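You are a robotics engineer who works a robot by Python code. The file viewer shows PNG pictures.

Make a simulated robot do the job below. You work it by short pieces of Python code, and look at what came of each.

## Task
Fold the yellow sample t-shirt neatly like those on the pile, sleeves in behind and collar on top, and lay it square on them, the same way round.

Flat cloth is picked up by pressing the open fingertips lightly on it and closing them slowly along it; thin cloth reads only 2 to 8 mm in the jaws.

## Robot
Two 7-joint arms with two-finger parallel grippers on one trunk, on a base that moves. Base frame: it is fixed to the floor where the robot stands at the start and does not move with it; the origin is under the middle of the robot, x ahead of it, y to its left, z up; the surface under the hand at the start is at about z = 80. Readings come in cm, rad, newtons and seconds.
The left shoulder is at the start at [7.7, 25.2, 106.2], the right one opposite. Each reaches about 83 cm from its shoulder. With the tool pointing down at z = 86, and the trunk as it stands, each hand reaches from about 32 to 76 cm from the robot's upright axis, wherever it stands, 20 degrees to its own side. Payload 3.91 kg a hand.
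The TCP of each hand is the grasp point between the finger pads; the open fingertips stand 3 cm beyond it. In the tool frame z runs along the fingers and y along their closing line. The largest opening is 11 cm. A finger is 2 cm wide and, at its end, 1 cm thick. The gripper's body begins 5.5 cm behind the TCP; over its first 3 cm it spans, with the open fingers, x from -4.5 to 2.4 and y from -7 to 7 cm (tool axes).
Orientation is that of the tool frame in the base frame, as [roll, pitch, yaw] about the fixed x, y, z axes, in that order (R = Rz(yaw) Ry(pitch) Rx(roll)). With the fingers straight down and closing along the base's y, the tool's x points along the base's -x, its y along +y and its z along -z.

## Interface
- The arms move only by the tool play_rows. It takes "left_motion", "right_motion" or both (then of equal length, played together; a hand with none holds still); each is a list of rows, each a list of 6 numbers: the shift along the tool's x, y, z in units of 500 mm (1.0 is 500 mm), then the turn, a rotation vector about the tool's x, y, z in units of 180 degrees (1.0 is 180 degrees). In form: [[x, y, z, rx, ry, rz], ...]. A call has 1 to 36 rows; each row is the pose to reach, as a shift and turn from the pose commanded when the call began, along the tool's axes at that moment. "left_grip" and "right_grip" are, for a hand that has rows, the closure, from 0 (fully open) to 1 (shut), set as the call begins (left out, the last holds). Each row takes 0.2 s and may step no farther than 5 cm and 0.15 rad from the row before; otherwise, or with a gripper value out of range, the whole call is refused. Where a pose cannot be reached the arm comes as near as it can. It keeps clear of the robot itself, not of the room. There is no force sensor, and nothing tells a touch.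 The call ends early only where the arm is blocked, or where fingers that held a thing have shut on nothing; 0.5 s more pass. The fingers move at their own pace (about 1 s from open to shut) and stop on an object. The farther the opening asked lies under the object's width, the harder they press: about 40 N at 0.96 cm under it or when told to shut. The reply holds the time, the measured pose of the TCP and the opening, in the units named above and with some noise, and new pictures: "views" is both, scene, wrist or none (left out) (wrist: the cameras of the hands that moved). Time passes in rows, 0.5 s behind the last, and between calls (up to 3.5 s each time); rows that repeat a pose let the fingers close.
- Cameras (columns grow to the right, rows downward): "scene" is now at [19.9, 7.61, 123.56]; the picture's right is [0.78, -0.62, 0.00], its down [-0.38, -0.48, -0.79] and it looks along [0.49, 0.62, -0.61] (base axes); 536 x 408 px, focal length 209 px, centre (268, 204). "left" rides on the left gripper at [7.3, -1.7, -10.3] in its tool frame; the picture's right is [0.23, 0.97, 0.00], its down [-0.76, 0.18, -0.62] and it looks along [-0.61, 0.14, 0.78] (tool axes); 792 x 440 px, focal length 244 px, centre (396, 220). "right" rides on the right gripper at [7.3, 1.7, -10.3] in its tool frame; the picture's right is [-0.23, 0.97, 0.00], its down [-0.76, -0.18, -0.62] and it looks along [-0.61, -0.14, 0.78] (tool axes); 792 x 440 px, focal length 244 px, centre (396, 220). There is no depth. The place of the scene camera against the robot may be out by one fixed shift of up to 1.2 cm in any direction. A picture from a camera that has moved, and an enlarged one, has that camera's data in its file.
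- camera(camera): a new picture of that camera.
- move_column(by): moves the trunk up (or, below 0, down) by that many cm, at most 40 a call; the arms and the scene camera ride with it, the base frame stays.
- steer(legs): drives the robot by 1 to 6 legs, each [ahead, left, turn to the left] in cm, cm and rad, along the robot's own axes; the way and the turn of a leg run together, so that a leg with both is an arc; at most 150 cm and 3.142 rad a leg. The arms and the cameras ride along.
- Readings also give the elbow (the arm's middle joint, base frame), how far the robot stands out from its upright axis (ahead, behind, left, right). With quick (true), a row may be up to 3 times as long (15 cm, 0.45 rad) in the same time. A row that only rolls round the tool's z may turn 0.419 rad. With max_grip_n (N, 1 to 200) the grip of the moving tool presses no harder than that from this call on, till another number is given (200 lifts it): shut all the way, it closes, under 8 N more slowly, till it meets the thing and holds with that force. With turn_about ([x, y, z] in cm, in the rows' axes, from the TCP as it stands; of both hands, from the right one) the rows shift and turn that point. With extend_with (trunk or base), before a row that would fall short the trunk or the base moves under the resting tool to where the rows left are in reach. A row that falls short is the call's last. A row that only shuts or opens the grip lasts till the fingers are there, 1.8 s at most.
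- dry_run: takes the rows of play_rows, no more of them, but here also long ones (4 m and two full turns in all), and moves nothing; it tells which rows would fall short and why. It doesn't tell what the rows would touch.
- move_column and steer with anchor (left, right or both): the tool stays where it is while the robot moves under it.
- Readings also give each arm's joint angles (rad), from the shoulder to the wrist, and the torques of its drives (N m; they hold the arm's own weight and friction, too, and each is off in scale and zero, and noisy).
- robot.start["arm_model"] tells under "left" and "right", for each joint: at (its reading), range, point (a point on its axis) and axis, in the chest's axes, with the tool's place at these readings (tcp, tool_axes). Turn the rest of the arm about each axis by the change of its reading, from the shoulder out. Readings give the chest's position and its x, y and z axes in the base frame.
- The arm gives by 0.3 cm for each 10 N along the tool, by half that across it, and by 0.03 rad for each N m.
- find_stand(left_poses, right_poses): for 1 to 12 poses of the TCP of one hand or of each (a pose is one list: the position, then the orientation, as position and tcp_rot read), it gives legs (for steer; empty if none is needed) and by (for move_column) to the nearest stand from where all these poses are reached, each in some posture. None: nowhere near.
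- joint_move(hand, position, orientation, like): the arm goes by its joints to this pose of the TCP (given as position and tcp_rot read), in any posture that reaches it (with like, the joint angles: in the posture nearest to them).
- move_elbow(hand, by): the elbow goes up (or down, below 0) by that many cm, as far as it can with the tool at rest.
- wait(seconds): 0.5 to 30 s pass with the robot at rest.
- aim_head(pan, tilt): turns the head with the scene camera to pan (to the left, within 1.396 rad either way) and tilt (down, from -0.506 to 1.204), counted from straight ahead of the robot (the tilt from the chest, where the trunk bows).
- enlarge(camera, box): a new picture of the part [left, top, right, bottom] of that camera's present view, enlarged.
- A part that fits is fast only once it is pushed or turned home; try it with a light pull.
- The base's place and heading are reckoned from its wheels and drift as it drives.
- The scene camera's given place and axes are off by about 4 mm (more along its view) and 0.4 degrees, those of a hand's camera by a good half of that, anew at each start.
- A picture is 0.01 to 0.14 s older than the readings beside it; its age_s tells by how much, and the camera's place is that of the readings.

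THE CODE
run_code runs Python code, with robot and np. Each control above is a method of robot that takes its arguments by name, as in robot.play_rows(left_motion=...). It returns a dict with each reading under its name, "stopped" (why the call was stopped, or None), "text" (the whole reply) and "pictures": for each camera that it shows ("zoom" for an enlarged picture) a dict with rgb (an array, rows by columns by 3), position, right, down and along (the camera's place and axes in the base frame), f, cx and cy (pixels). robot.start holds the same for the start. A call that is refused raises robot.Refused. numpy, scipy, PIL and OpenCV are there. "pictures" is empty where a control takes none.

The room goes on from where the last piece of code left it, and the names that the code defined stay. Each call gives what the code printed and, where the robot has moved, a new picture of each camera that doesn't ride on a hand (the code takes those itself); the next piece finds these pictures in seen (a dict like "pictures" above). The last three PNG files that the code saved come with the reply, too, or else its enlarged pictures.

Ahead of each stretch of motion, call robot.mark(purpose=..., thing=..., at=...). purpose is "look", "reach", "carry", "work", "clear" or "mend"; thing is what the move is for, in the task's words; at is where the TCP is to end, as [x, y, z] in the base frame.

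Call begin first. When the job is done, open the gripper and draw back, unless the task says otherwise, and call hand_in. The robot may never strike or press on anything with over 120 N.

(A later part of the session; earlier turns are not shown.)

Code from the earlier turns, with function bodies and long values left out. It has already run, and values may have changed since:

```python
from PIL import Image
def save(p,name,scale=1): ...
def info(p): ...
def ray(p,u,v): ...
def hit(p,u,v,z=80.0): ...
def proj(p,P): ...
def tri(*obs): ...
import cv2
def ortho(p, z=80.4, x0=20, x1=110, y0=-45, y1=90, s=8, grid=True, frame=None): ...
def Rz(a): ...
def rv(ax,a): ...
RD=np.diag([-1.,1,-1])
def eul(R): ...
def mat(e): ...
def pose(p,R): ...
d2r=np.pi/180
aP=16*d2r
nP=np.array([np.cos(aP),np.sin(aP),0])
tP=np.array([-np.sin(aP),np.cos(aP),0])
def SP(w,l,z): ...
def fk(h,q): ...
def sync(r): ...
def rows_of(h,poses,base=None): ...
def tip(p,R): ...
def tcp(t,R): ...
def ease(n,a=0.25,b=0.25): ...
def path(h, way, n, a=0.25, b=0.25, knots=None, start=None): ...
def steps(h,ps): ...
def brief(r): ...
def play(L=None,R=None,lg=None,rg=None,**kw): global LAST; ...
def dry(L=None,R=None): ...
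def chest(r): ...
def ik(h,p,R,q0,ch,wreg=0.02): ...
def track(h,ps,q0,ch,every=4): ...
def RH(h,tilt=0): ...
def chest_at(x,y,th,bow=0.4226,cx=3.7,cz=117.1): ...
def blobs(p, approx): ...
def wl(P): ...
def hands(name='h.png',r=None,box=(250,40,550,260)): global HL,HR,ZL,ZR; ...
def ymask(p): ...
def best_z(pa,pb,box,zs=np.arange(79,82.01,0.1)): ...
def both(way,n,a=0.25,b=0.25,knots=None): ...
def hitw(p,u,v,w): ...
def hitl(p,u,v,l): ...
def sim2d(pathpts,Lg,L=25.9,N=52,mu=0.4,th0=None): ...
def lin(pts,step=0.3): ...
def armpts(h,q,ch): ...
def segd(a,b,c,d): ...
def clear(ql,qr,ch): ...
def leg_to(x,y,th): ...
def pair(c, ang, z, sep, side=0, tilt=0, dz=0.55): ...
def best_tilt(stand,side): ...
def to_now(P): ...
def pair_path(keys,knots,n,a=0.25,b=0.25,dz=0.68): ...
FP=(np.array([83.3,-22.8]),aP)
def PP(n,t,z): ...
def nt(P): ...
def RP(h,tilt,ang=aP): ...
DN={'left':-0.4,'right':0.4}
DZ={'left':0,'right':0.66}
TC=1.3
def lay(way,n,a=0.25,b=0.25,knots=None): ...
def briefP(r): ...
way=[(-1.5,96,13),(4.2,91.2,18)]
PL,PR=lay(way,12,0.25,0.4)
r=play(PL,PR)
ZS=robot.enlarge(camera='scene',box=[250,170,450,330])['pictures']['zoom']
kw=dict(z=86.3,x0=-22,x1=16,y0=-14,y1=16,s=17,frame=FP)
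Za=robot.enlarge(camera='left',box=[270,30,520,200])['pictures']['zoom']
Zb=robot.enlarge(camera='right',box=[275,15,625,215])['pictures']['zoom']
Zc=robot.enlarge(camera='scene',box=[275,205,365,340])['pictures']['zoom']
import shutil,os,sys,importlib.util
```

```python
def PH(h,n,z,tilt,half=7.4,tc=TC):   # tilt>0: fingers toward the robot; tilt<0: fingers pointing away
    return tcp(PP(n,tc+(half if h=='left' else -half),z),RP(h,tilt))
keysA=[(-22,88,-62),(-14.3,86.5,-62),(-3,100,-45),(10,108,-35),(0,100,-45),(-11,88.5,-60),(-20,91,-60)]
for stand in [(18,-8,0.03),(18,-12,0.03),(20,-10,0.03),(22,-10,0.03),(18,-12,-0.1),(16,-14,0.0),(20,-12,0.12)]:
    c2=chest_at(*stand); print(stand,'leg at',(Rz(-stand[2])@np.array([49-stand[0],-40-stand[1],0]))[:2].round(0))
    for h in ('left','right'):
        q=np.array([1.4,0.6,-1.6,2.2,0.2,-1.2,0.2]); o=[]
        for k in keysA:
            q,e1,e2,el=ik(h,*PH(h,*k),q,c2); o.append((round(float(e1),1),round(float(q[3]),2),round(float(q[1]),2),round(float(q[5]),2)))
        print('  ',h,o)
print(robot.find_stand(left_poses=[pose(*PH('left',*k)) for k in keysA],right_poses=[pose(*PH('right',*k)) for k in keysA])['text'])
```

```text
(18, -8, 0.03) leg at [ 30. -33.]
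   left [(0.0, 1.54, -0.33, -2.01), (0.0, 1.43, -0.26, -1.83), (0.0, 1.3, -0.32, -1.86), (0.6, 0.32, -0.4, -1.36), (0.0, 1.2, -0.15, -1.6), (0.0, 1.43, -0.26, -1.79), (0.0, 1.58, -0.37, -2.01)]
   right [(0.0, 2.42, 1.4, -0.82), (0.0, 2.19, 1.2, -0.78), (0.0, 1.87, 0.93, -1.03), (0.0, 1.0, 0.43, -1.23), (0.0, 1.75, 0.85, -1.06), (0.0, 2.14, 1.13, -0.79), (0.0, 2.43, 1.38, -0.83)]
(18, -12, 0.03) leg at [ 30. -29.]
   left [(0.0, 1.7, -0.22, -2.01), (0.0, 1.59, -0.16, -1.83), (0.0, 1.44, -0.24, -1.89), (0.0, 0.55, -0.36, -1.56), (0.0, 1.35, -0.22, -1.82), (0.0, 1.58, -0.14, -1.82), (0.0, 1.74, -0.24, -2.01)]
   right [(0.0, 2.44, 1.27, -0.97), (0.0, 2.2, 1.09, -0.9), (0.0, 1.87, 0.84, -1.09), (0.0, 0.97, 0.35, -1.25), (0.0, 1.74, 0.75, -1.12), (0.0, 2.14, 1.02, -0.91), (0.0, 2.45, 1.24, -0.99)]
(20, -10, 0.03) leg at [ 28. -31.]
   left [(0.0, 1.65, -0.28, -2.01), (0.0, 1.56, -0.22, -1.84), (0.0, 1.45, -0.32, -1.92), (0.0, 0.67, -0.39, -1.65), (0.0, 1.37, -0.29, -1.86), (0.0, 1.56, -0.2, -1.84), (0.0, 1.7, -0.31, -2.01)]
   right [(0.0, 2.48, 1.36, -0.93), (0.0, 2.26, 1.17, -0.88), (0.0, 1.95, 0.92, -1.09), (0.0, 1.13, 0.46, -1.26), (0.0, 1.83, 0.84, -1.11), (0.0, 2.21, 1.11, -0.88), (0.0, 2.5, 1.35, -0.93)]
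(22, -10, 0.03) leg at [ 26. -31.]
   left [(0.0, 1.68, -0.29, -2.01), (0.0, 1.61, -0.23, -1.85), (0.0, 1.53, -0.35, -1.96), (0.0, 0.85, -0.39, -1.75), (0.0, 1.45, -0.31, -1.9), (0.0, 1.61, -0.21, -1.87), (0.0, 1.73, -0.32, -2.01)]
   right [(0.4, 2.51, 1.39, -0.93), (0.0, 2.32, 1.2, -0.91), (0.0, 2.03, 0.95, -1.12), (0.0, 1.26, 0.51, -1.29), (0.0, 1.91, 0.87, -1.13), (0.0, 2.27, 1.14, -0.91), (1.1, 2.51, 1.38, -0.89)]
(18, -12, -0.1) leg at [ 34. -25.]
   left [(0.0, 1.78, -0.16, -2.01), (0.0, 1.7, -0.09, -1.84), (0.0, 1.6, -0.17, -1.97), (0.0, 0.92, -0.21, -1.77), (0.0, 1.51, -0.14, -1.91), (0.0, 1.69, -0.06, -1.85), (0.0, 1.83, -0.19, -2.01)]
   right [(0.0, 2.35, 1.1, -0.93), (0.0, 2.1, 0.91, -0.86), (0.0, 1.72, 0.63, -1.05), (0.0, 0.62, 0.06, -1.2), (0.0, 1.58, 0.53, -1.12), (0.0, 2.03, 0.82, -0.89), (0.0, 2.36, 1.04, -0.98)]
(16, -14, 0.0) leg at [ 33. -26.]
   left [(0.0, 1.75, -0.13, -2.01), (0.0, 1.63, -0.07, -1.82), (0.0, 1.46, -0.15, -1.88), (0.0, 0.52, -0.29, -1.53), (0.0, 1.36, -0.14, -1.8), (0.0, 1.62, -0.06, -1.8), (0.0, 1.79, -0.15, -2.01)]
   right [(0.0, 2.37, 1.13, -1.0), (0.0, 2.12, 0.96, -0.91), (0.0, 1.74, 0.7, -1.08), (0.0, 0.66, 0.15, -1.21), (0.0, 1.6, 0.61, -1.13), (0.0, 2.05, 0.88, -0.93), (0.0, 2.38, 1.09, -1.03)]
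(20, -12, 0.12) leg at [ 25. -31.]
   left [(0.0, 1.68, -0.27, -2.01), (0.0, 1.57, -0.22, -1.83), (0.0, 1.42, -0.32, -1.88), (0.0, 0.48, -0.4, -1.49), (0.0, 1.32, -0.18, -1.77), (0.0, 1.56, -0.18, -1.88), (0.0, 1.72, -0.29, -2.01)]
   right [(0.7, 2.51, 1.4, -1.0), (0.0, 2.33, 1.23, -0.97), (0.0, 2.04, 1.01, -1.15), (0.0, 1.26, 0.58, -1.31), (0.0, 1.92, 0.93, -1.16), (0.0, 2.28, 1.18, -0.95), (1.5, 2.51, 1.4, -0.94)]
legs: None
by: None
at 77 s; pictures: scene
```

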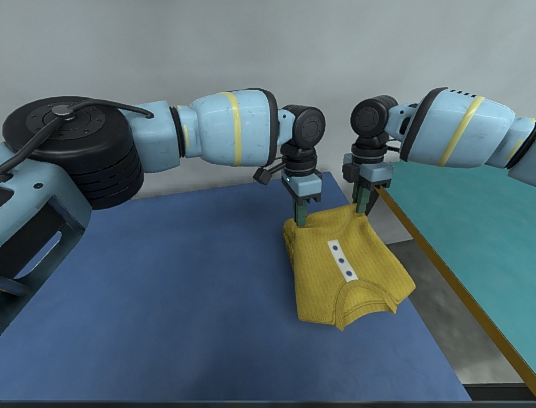

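```python
keysA=[(-20,87.5,-70),(-14.3,86.5,-70),(-3,100,-55),(8,108,-45),(0,100,-55),(-11,88.8,-62),(-19,91,-60)]
def evalstand(stand,keys=keysA,**kw):
    c2=chest_at(*stand,**kw); worst={}
    Q={}
    for h in ('left','right'):
        q=np.array([1.4,0.6,-1.6,2.0,0.2,-1.2,0.2]); Q[h]=[]; E=0
        for k in keys:
            q,e1,e2,el=ik(h,*PH(h,*k),q,c2); Q[h].append(q); E=max(E,e1)
        A=np.array(Q[h]); worst[h]=(round(float(E),1),'j4',A[:,3].min().round(2),A[:,3].max().round(2),'j2',A[:,1].min().round(2),'j6',A[:,5].min().round(2),'j7',A[:,6].min().round(2),A[:,6].max().round(2))
    print(stand,'leg at',(Rz(-stand[2])@np.array([49-stand[0],-40-stand[1],0]))[:2].round(0),[clear(a,b,c2) for a,b in zip(Q['left'],Q['right'])][:2])
    for h in worst: print('    ',h,*worst[h])
for stand in [(14,-40,0.28),(12,-38,0.2),(14,-30,0.1),(14,-24,0.0),(15,-20,-0.1),(16,-14,-0.15),(17,-10,-0.25),(17,-10,-0.1)]: evalstand(stand)
for ks in (keysA[:2],keysA[2:4]):
    t=robot.find_stand(left_poses=[pose(*PH('left',*k)) for k in ks],right_poses=[pose(*PH('right',*k)) for k in ks]); print(t['text'])
```

```text
(14, -40, 0.28) leg at [ 34. -10.] [np.float64(14.8), np.float64(14.8)]
     left 0.0 j4 0.75 2.12 j2 0.02 j6 -1.67 j7 -0.84 0.14
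     right 0.0 j4 0.83 2.17 j2 0.1 j6 -1.64 j7 -0.84 0.14
(12, -38, 0.2) leg at [36. -9.] [np.float64(14.8), np.float64(14.8)]
     left 0.0 j4 0.75 2.1 j2 0.06 j6 -1.71 j7 -0.81 0.17
     right 0.0 j4 0.45 2.1 j2 -0.11 j6 -1.52 j7 -1.06 0.12
(14, -30, 0.1) leg at [ 34. -13.] [np.float64(14.8), np.float64(14.8)]
     left 0.0 j4 1.05 2.1 j2 0.16 j6 -1.94 j7 -0.6 0.21
     right 0.0 j4 0.83 2.23 j2 0.08 j6 -1.42 j7 -0.97 0.09
(14, -24, 0.0) leg at [ 35. -16.] [np.float64(14.8), np.float64(14.8)]
     left 0.0 j4 1.12 2.04 j2 0.13 j6 -2.01 j7 -0.6 0.08
     right 0.0 j4 0.78 2.23 j2 0.05 j6 -1.26 j7 -1.09 0.06
(15, -20, -0.1) leg at [ 36. -17.] [np.float64(14.8), np.float64(14.8)]
     left 0.0 j4 1.26 2.03 j2 0.08 j6 -2.01 j7 -0.67 -0.1
     right 0.0 j4 0.72 2.21 j2 -0.01 j6 -1.15 j7 -1.18 0.03
(16, -14, -0.15) leg at [ 37. -21.] [np.float64(14.8), np.float64(14.8)]
     left 0.0 j4 1.23 1.89 j2 -0.08 j6 -2.01 j7 -0.69 -0.15
     right 0.0 j4 0.82 2.22 j2 0.09 j6 -1.01 j7 -1.23 0.02
(17, -10, -0.25) leg at [ 38. -21.] [np.float64(14.8), np.float64(14.8)]
     left 0.0 j4 1.31 1.84 j2 -0.15 j6 -2.01 j7 -0.73 -0.2
     right 0.0 j4 0.7 2.16 j2 -0.0 j6 -0.97 j7 -1.38 -0.01
(17, -10, -0.1) leg at [ 35. -27.] [np.float64(14.8), np.float64(14.8)]
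     left 0.0 j4 1.07 1.73 j2 -0.2 j6 -2.01 j7 -0.63 -0.09
     right 0.0 j4 1.05 2.29 j2 0.32 j6 -1.01 j7 -1.15 0.08
legs: [[-15.0, -7.5, 0.0]]
by: 0.0
legs: [[-7.5, 7.5, 0.0], [0.0, 0.0, -0.262]]
by: 0.0
at 77 s; pictures: scene
```

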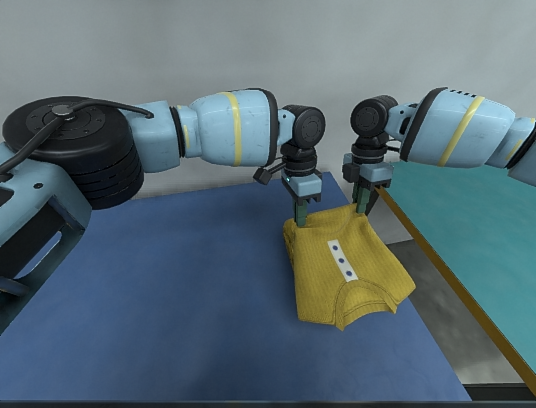

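```python
evalstand((19,-16,0.05))
robot.mark(purpose='carry',thing='folded yellow t-shirt onto the pile',at=[float(x) for x in PP(5.5,9,91)])
PL,PR=lay([(5.7,88.2,24)],5,0.3,0.5); 
K2=[lay([(9.5,90,22)],1),lay([(9,96,10)],1)]
dry(PL+[k[0][0] for k in K2],PR+[k[1][0] for k in K2])
r=play(PL,PR); briefP(r)
hands(box=(200,0,600,250))
```

```text
(19, -16, 0.05) leg at [ 29. -25.] [np.float64(14.8), np.float64(14.8)]
     left 0.0 j4 1.14 1.87 j2 -0.16 j6 -2.01 j7 -0.65 -0.09
     right 0.0 j4 1.37 2.47 j2 0.5 j6 -1.15 j7 -0.87 0.13
every row is in reach
t 78.4 None
left [ 5.23  9.03 88.2 ] err [-0.1   0.06  0.01] open 0.62 [1.946, -0.112, -1.805, 0.853, 2.073, -1.527, -0.41]
right [ 6.09 -6.21 88.86] err [-0.06  0.13 -0.  ] open 0.67 [1.946, 0.407, -1.735, 1.087, 1.792, -1.77, -1.138]
at 79 s; pictures: scene, h.png
```

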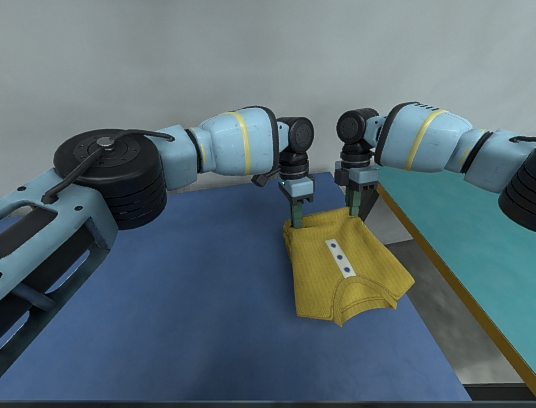

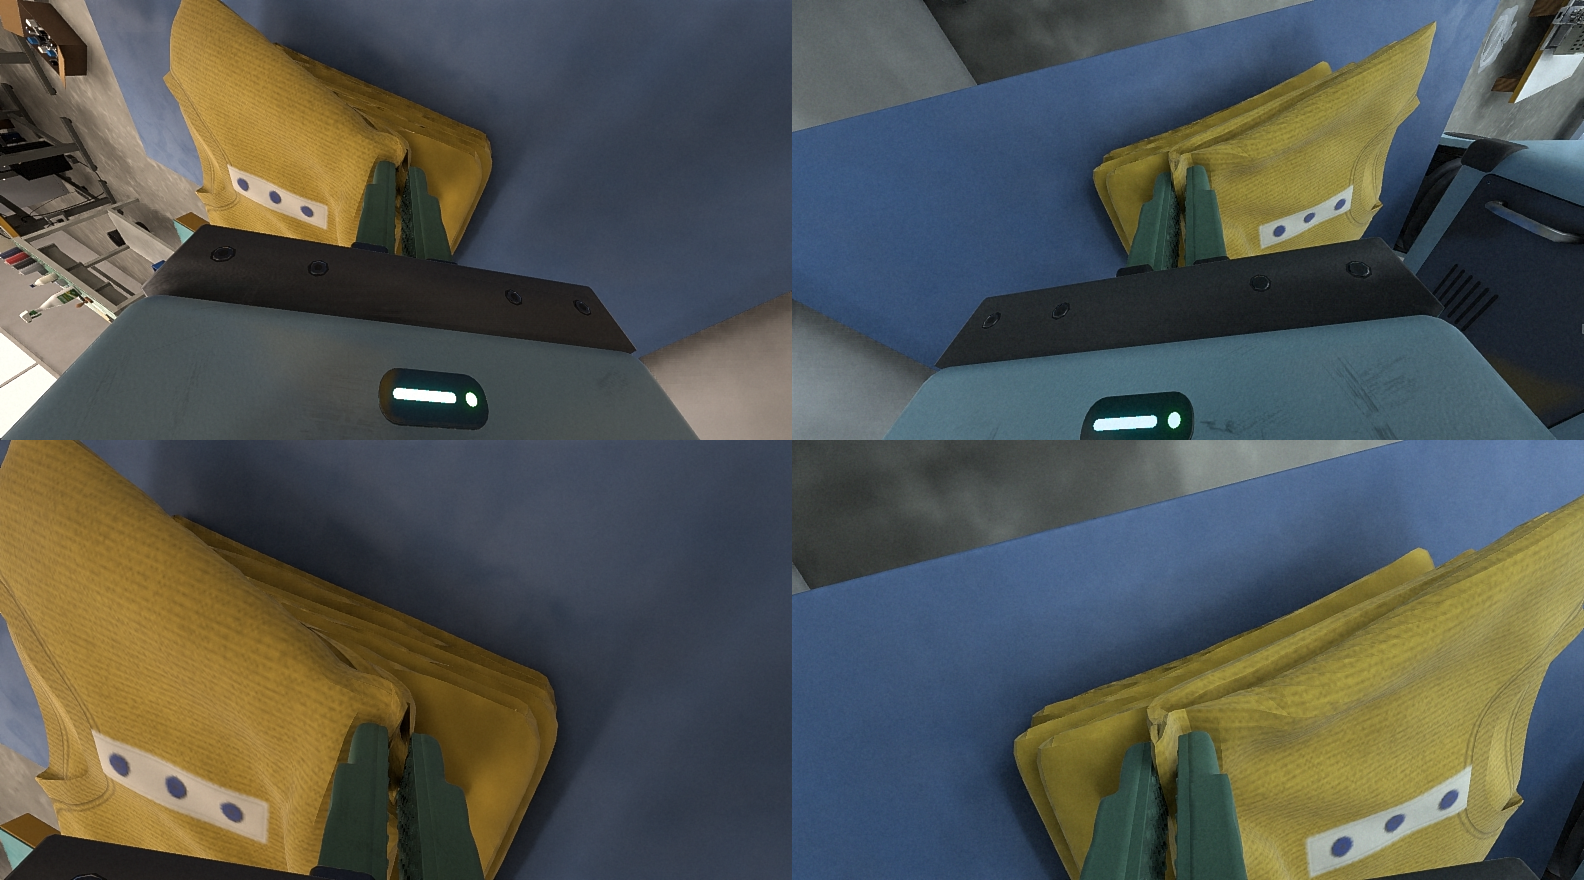

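```python
PL,PR=lay([(6.6,88.4,24),(9.0,90,21),(9.5,93,14),(7,98,0)],11,0.5,0.3)
print(steps('left',PL),steps('right',PR)); dry(PL,PR)
robot.mark(purpose='clear',thing='folded yellow t-shirt',at=[float(x) for x in PL[-1][0]])
r=play(PL,PR,0.74,0.74); briefP(r)
hands(box=(150,0,650,280))
ZS=robot.enlarge(camera='scene',box=[260,190,440,335])['pictures']['zoom']; save(ZS,'s.png',2)
kw=dict(z=87.5,x0=-22,x1=16,y0=-14,y1=18,s=16,frame=FP)
Image.fromarray(np.hstack([ortho(HL,**kw),ortho(HR,**kw),ortho(ZS,**kw)])).save('o.png')
```

```text
(np.float64(1.75), 0.07) (np.float64(1.75), 0.07)
every row is in reach
t 81.1 None
left [ 6.63  9.09 98.02] err [-0.01  0.15  0.02] open 2.83 [2.267, -0.028, -1.852, 1.265, 1.927, -1.391, -0.103]
right [ 7.3  -6.23 98.72] err [-0.13  0.08  0.06] open 2.86 [2.133, 0.651, -1.646, 1.55, 1.681, -1.581, -0.925]
at 81 s; pictures: scene, h.png, s.png, o.png
```

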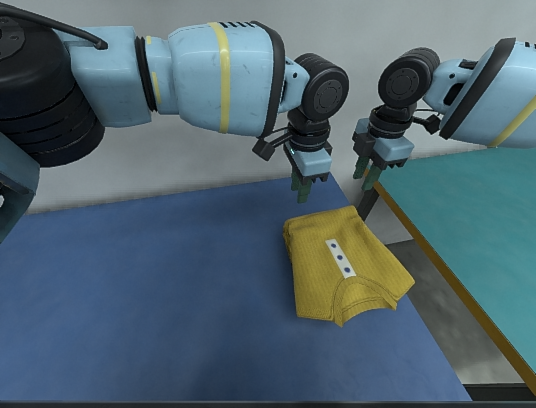

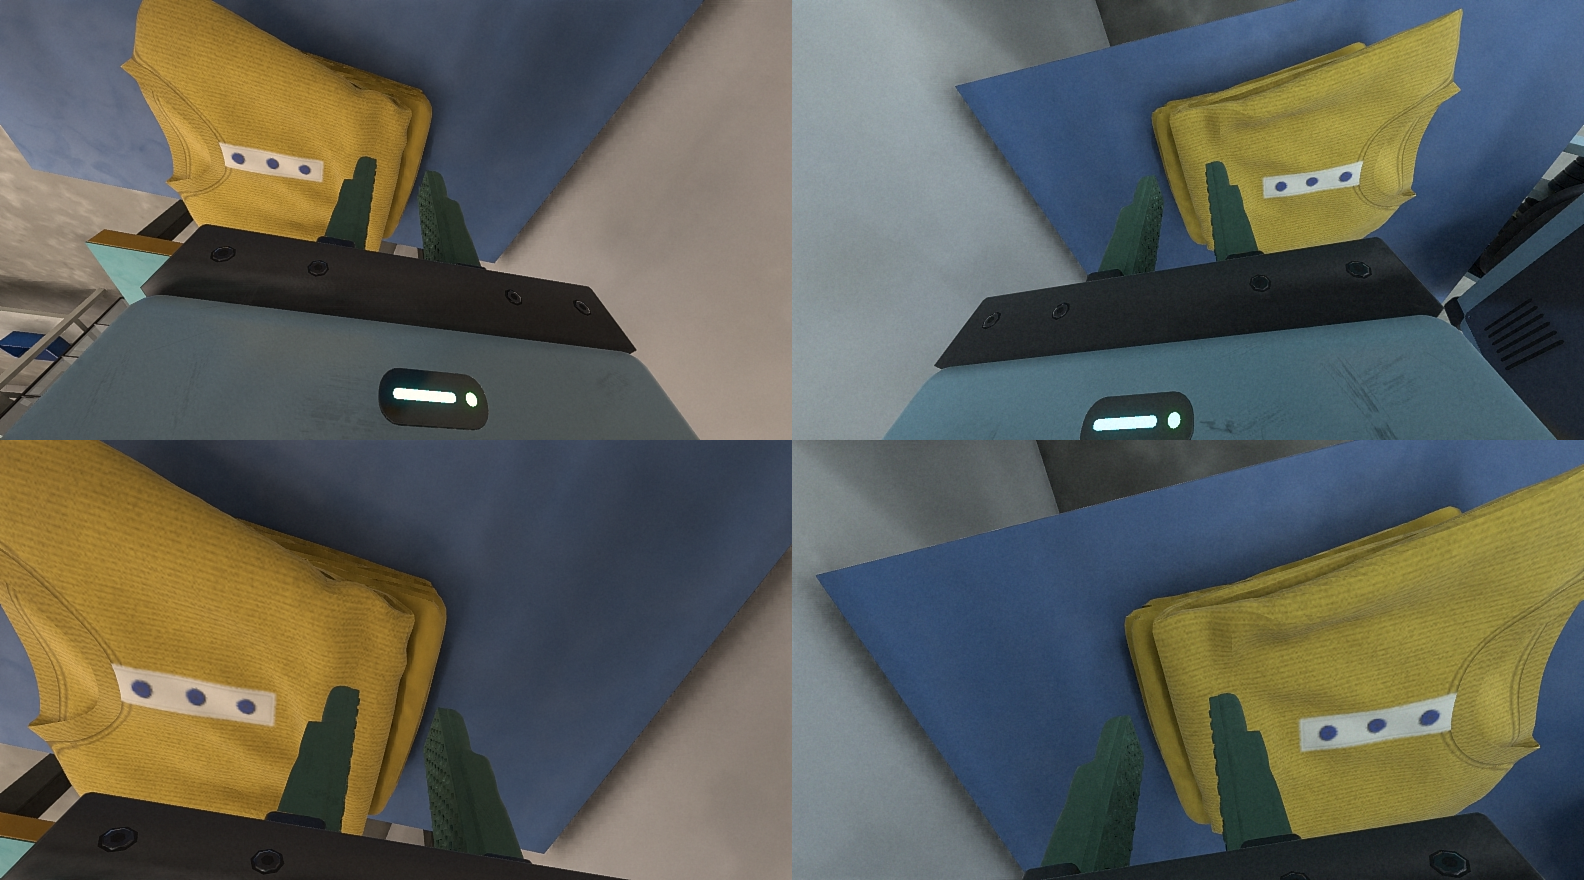

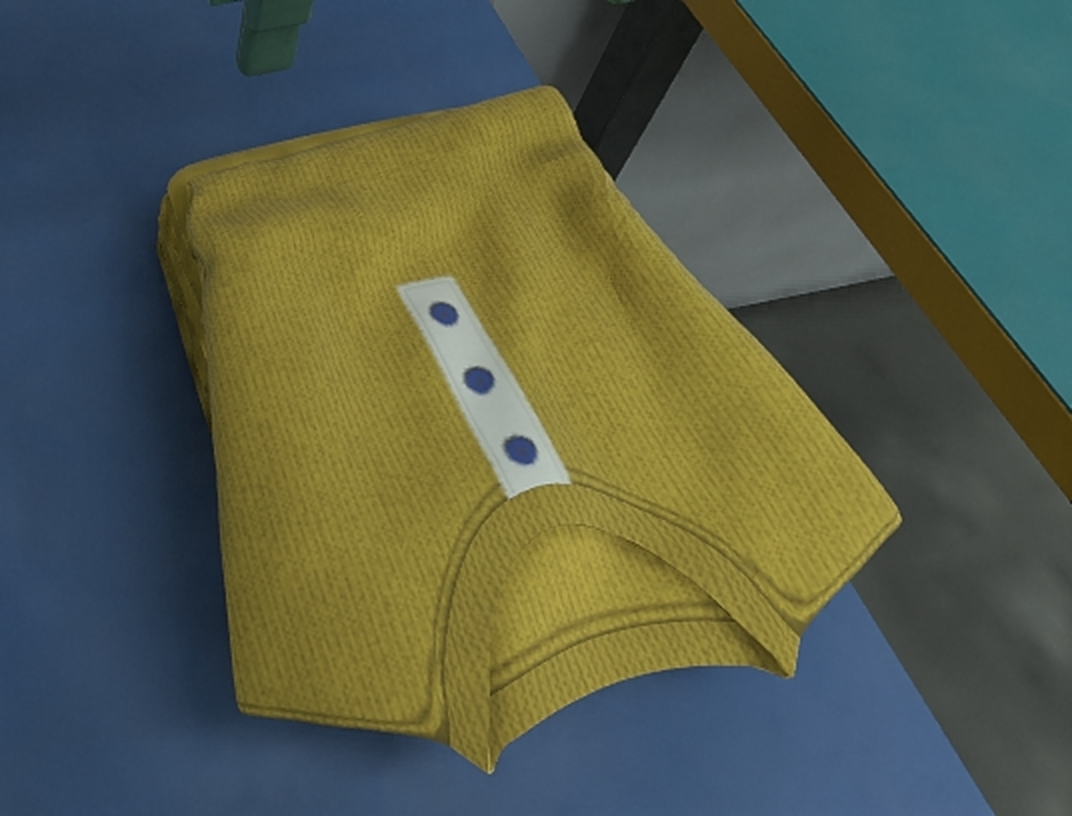

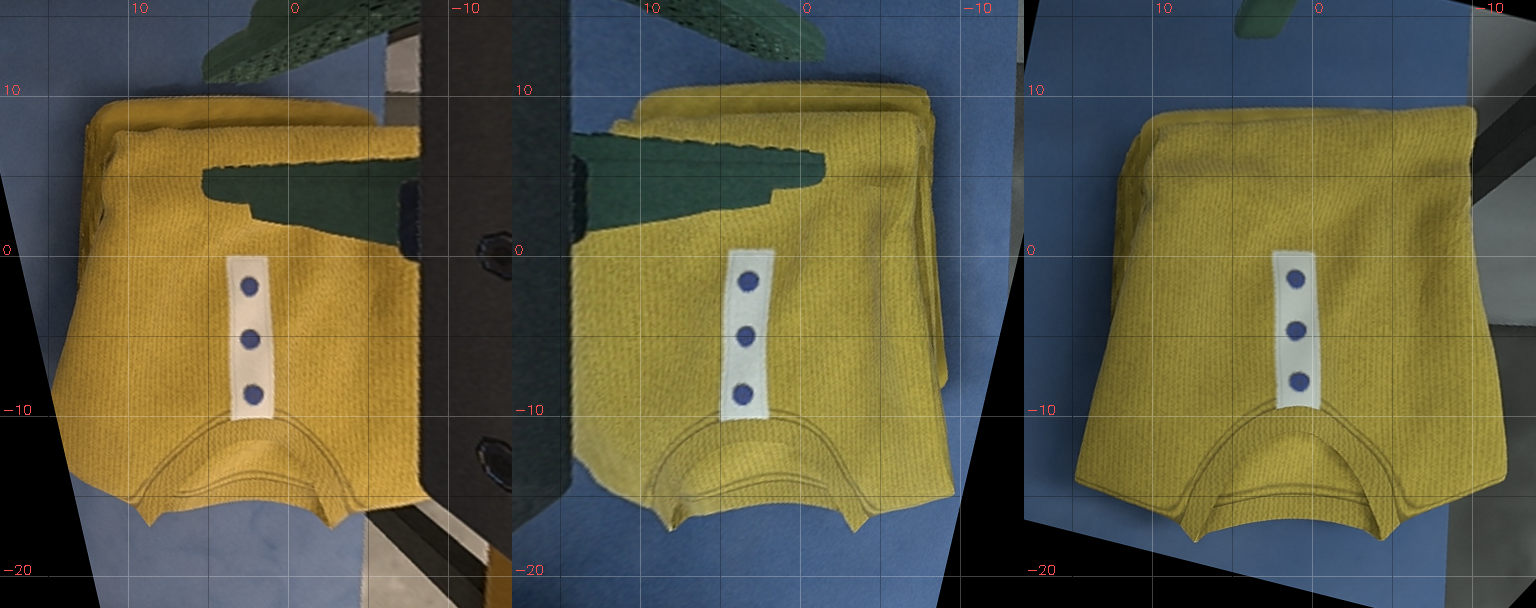

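```python
ZS_before=ZS
leg=leg_to(19,-16,0.05); print(leg)
robot.mark(purpose='mend',thing='yellow t-shirt: sleeves swung out, take it by the collar end',at=[float(x) for x in PP(-17,9,87.5)])
r=robot.steer(legs=[leg]); LAST=r; sync(r); print(r['text']); briefP(r)
hands(box=(200,0,650,280))
S11=robot.camera(camera='scene')['pictures']['scene']
u,v=proj(S11,PP(-6,1.5,86)); print(u,v)
ZS=robot.enlarge(camera='scene',box=[int(u-70),int(v-55),int(u+70),int(v+55)])['pictures']['zoom']; save(ZS,'s.png',2)
```

```text
[-17.542023383642412, -7.44459671617621, 0.020000000000000004]
time_s: 83.2
left_position: [69.95, -19.29, 100.97]
left_tcp_rot: [3.14, 0.002, 1.871]
left_opening: 2.83
left_joint angles: [2.269, -0.026, -1.852, 1.271, 1.923, -1.388, -0.098]
left_joint torques: [14.48, 2.82, 5.56, -3.8, 0.02, -0.31, 0.23]
left_elbow: [55.49, 7.59, 124.52]
right_position: [75.23, -33.69, 101.69]
right_tcp_rot: [3.141, 0.0, -1.269]
right_opening: 2.86
right_joint angles: [2.133, 0.649, -1.646, 1.546, 1.682, -1.583, -0.927]
right_joint torques: [18.13, -2.1, 9.65, -2.33, 0.11, -0.1, -0.16]
right_elbow: [54.81, -56.89, 120.01]
trunk travel left (down, up): [-42.4, 9.0]
robot x, y, heading: [19.11, -15.51, 0.051]
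stands out: [61.0, 28.0, 31.0, 50.0]
chest position: [22.74, -15.54, 117.11]
chest axes: [[0.9109, 0.0482, -0.4099], [-0.0529, 0.9986, -0.0001], [0.4093, 0.0218, 0.9121]]
head pan, tilt: [0.002, 0.848]
t 83.2 None
left [-11.86   7.05  97.97] err [0. 0. 0.] open 2.83 [2.269, -0.026, -1.852, 1.271, 1.923, -1.388, -0.098]
right [-10.76  -8.24  98.69] err [0. 0. 0.] open 2.86 [2.133, 0.649, -1.646, 1.546, 1.682, -1.583, -0.927]
303.89102718587156 209.5304471659484
at 83 s; pictures: scene, h.png, s.png
```

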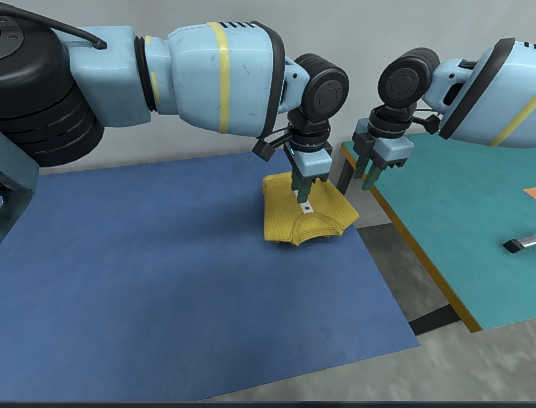

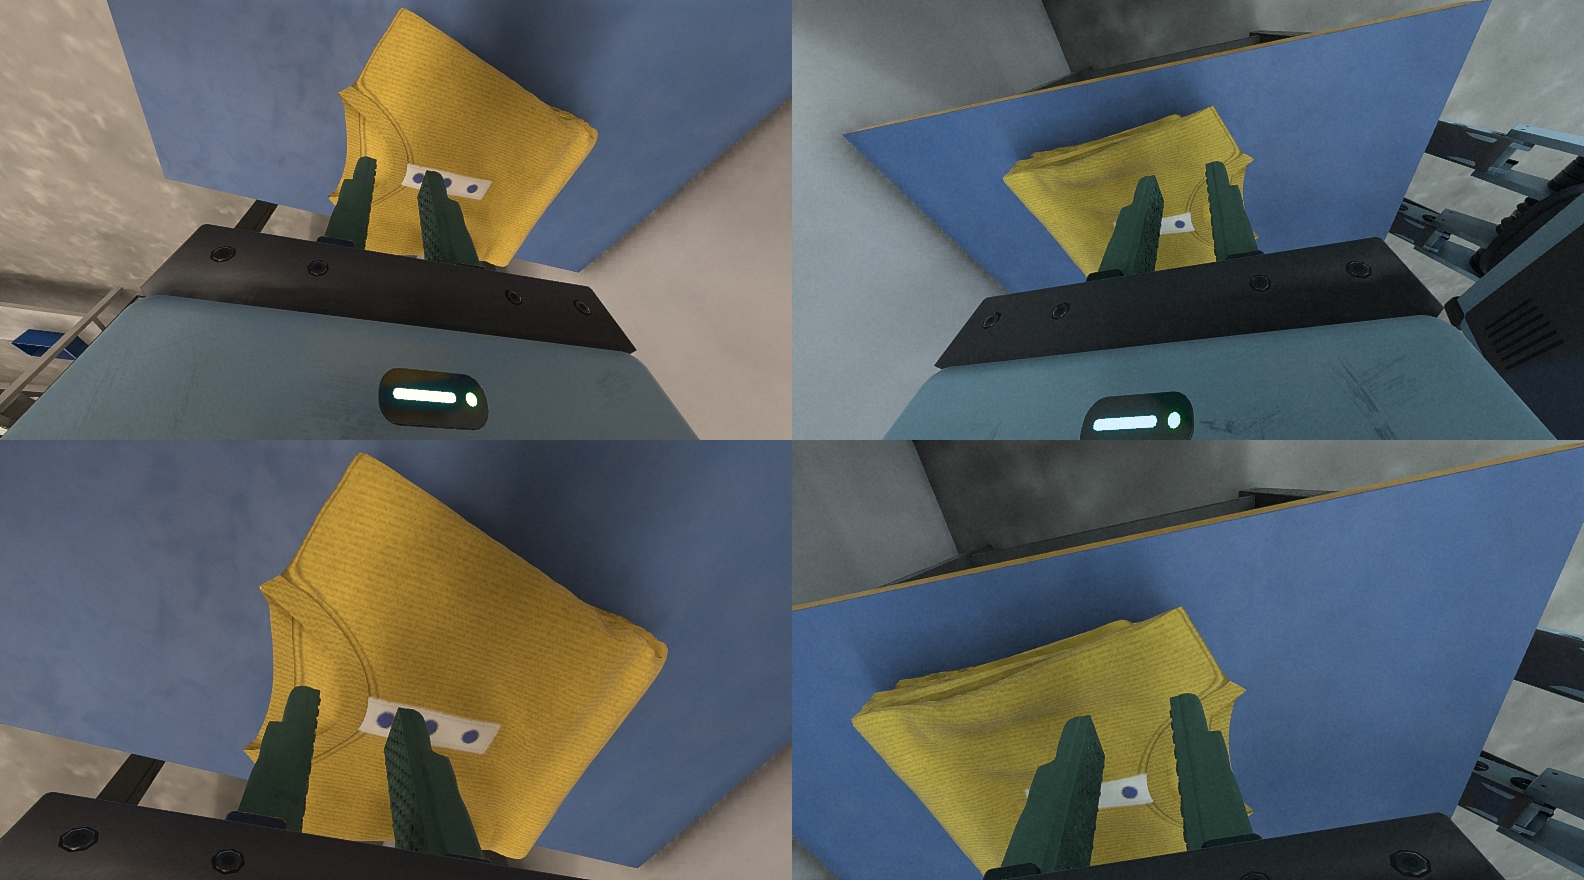

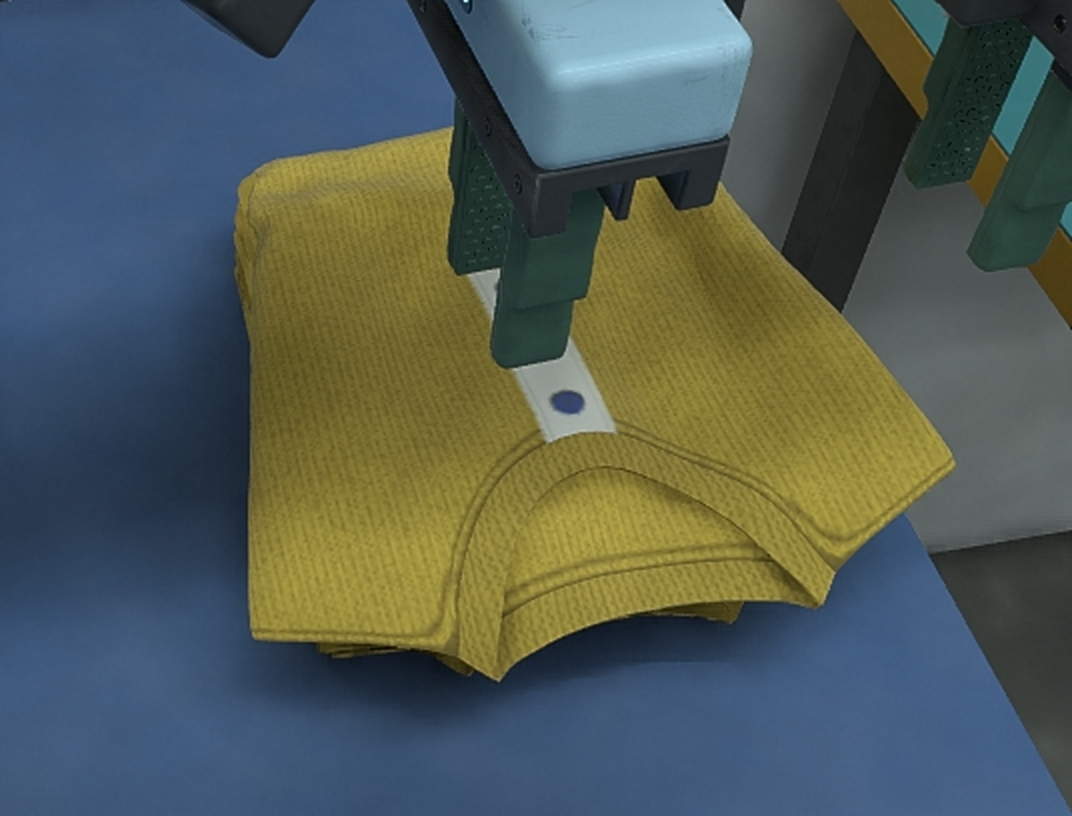

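```python
TC=2.0; sep=14.8
def lay(way,n,a=0.25,b=0.25,knots=None):
    return [path(h,[(PP(nn+DN[h],TC+(sep/2 if h=='left' else -sep/2),z+DZ[h]),RP(h,t)) for nn,z,t in way],n,a,b,knots) for h in ('left','right')]
PL,PR=lay([(-19,94,-35),(-22,87,-72)],14,0.25,0.35)
print(steps('left',PL),steps('right',PR))
def keyposes(keys): 
    return [[tcp(PP(nn+DN[h],TC+(sep/2 if h=='left' else -sep/2),z+DZ[h]),RP(h,t)) for nn,z,t in keys] for h in ('left','right')]
KL,KR=keyposes([(-14.2,86.5,-72),(-3,100,-55),(8,108,-45),(0,100,-55),(-11,88.8,-62),(-19,91,-60)])
dry(PL+KL,PR+KR)
```

```text
(np.float64(1.89), 0.125) (np.float64(1.93), 0.128)
left hand would fall short: row 12, 13, 14, 15 (row 12: the arm would meet the robot's body; short by 1.5 cm and 0.105 rad; another posture of the arm reaches the last pose; with extend_with the robot looks for a place from which the rows are in reach)
right hand would fall short: row 10, 11 (row 10: joint 4 at its end (1 is at the shoulder); short by 1.4 cm and 0.105 rad; another posture of the arm reaches the last pose; with extend_with the robot looks for a place from which the rows are in reach)
at 83 s; pictures: scene
```

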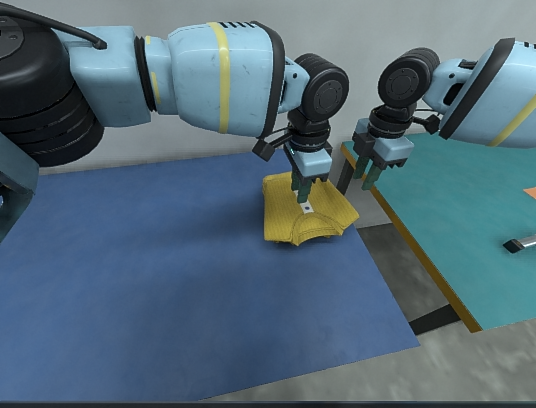

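```python
SIDE={'left':20,'right':15}
def RP(h,tilt,ang=aP):
    sgn=1 if h=='left' else -1
    return rv(tP,tilt*d2r)@rv(nP,-sgn*SIDE[h]*d2r)@Rz(ang-sgn*np.pi/2)@RD
for sl,sr,tl,nb in [(20,15,-72,-21),(20,20,-68,-20.5),(25,20,-72,-21),(15,15,-68,-20.5)]:
    SIDE.update(left=sl,right=sr)
    PL,PR=lay([(-18.5,93,-35),(nb,86.8,tl)],14,0.25,0.35)
    KL,KR=keyposes([(-14.2,86.5,tl),(-3,100,-55),(8,108,-45),(0,100,-55),(-11,88.8,-62),(-19,91,-60)])
    print(sl,sr,tl,steps('left',PL),steps('right',PR)); dry(PL+KL,PR+KR)
```

```text
20 15 -72 (np.float64(1.83), 0.134) (np.float64(1.82), 0.137)
every row is in reach
20 20 -68 (np.float64(1.84), 0.121) (np.float64(1.77), 0.124)
every row is in reach
25 20 -72 (np.float64(1.85), 0.134) (np.float64(1.81), 0.137)
every row is in reach
15 15 -68 (np.float64(1.82), 0.121) (np.float64(1.78), 0.124)
every row is in reach
at 83 s; pictures: scene
```

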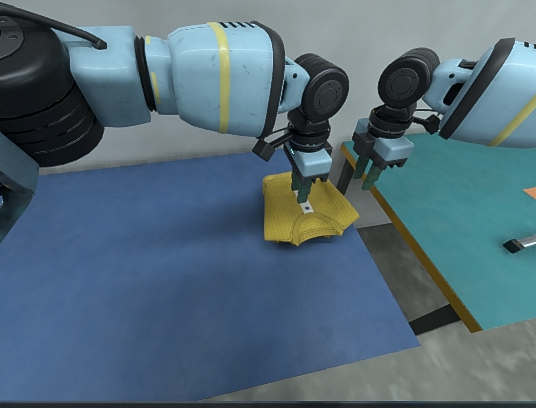

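```python
SIDE.update(left=20,right=18)
PL,PR=lay([(-18.5,93,-35),(-21,86.8,-72)],14,0.25,0.35)
dry(PL,PR)
robot.mark(purpose='mend',thing='yellow t-shirt: take shoulders and hem at the collar end',at=[float(x) for x in KL[0][0]])
r=play(PL,PR,0.45,0.45); briefP(r)
hands(box=(260,40,560,260))
S11=robot.camera(camera='scene')['pictures']['scene']
ZS=robot.enlarge(camera='scene',box=[234,160,384,275])['pictures']['zoom']; save(ZS,'s.png',2)
Image.fromarray(np.hstack([np.rot90(ZL['rgb'],1),np.rot90(ZR['rgb'],-1)])).resize((1320,1188),Image.LANCZOS).save('z.png')
```

```text
every row is in reach
t 87.6 None
left [-21.47   9.4   86.86] err [-0.07 -0.02  0.06] open 6.02 [1.602, -0.024, -2.087, 2.014, -0.143, -1.965, 0.52]
right [-20.69  -5.39  87.47] err [-0.09 -0.02  0.01] open 6.05 [0.948, 1.267, -1.302, 2.302, -0.698, -0.536, 0.237]
at 88 s; pictures: scene, h.png, s.png, z.png
```

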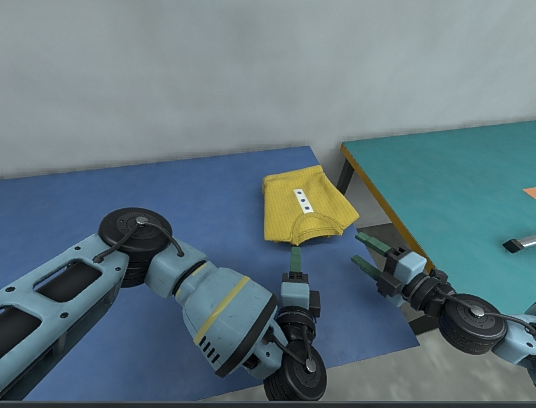

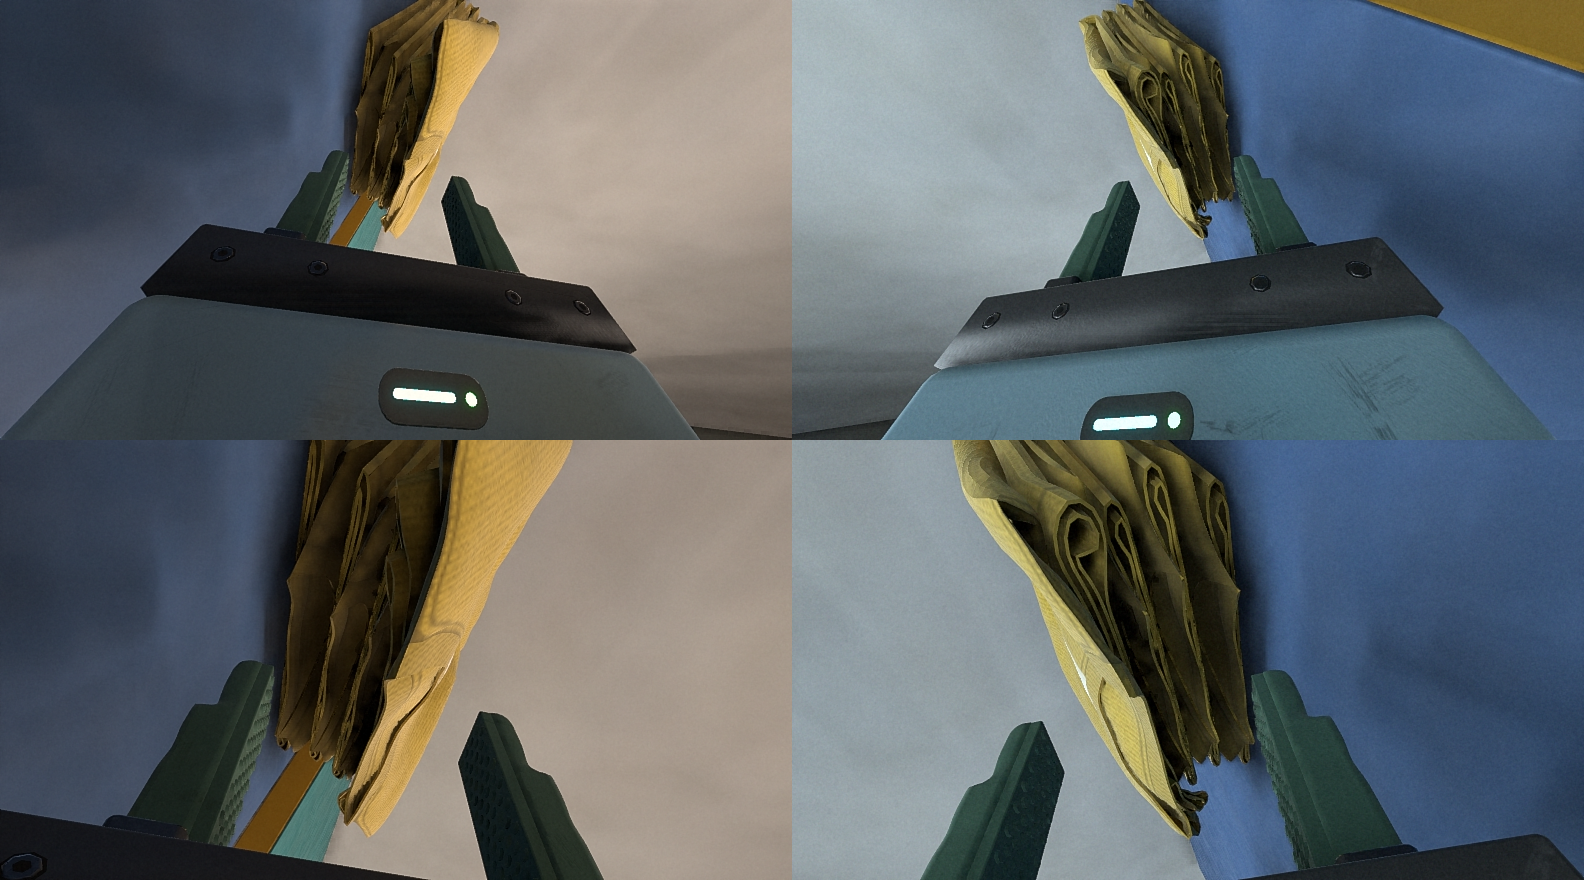

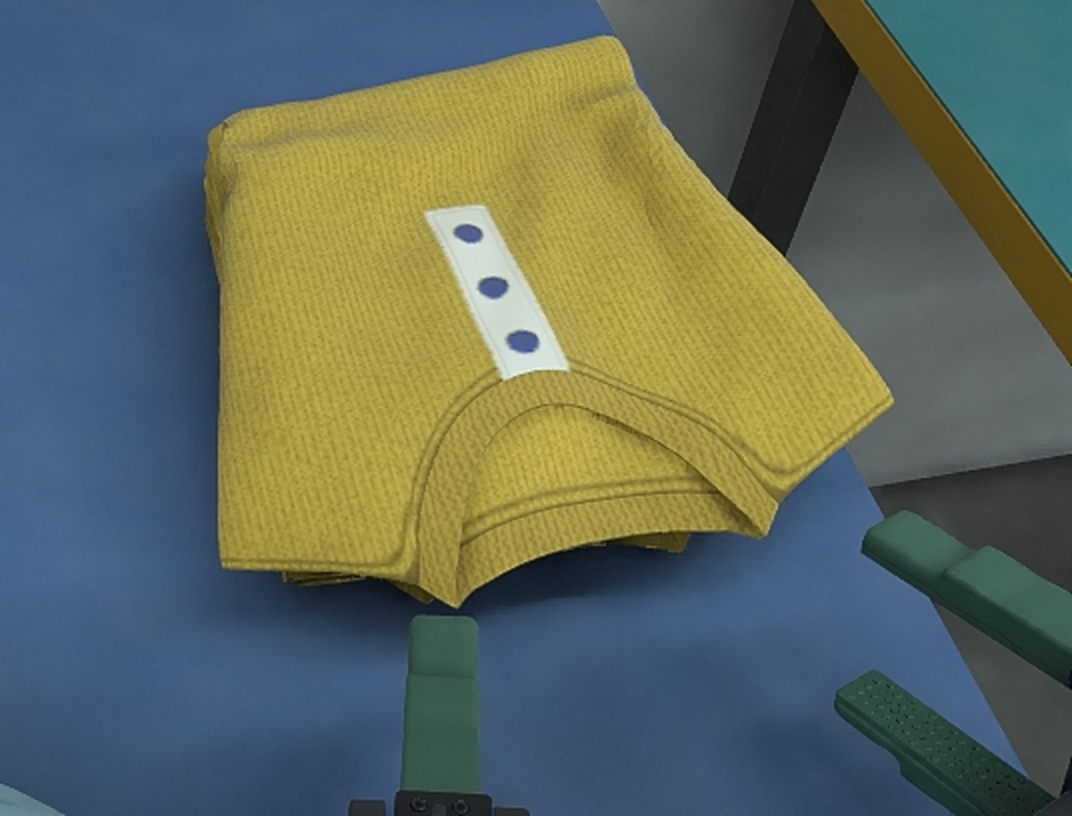

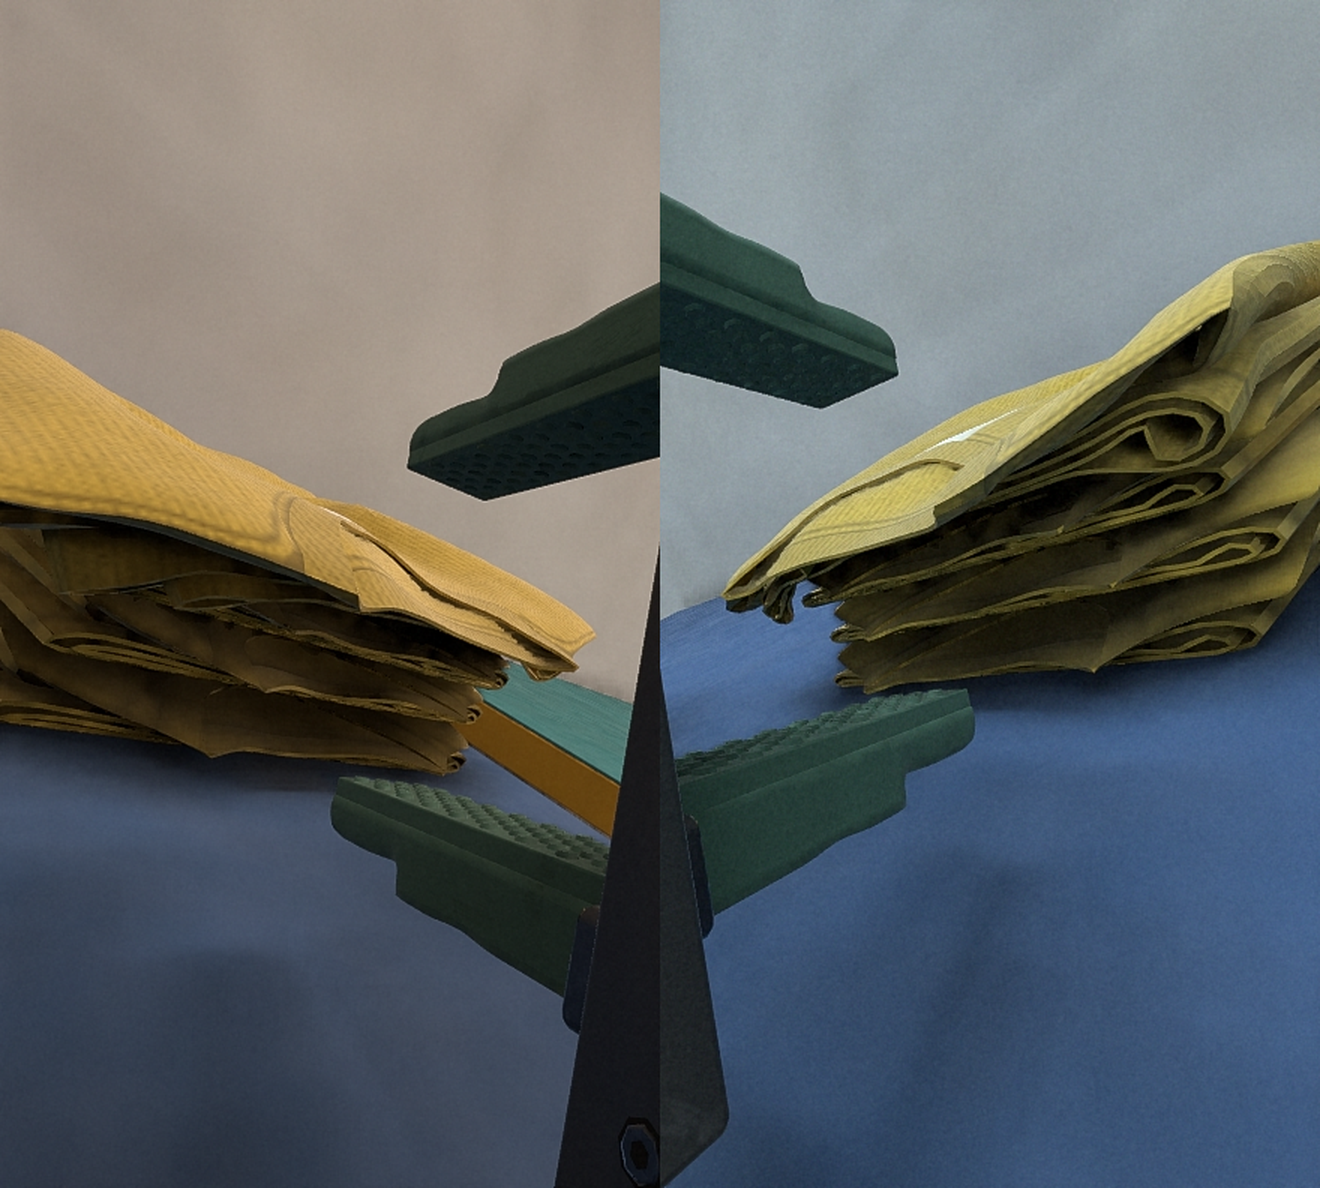

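```python
ZL1=robot.enlarge(camera='left',box=[320,5,530,125])['pictures']['zoom']; ZL2=robot.enlarge(camera='left',box=[290,115,510,245])['pictures']['zoom']
ZR1=robot.enlarge(camera='right',box=[260,5,470,125])['pictures']['zoom']; ZR2=robot.enlarge(camera='right',box=[280,115,500,245])['pictures']['zoom']
def upright(ps,target,f=1300,W=1500,H=620,gain=1.8):
    o=np.array(ps[0]['position']); a=np.array(target)-o; a/=np.linalg.norm(a); rgt=np.cross(a,[0,0,1]); rgt/=np.linalg.norm(rgt); dn=np.cross(a,rgt)
    V=dict(position=o,along=a,right=rgt,down=dn,f=f,cx=W/2,cy=H/2)
    uu,vv=np.meshgrid(np.arange(W)+.5,np.arange(H)+.5); D=a+rgt*((uu-W/2)/f)[...,None]+dn*((vv-H/2)/f)[...,None]
    im=np.zeros((H,W,3),np.uint8)
    for p in ps:
        zz=np.maximum(D@np.array(p['along']),1e-3); u=p['cx']+p['f']*(D@np.array(p['right']))/zz-.5; v=p['cy']+p['f']*(D@np.array(p['down']))/zz-.5
        m=(u>0)&(v>0)&(u<p['rgb'].shape[1]-1)&(v<p['rgb'].shape[0]-1)
        w=cv2.remap(np.ascontiguousarray(p['rgb']),u.astype(np.float32),v.astype(np.float32),cv2.INTER_CUBIC); im[m]=w[m]
    V['rgb']=(255*(im/255.)**(1/gain)).astype(np.uint8); return V
VL=upright([HL,ZL1,ZL2],PP(-13,7,86),f=1700); VR=upright([HR,ZR1,ZR2],PP(-13,-3,86),f=1700)
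save(VL,'vl.png'); save(VR,'vr.png'); print(nt(VL['position']),nt(VR['position']))
```

```text
[-31.46  20.84  88.42] [-31.09 -16.31  89.05]
at 88 s; pictures: vl.png, vr.png
```

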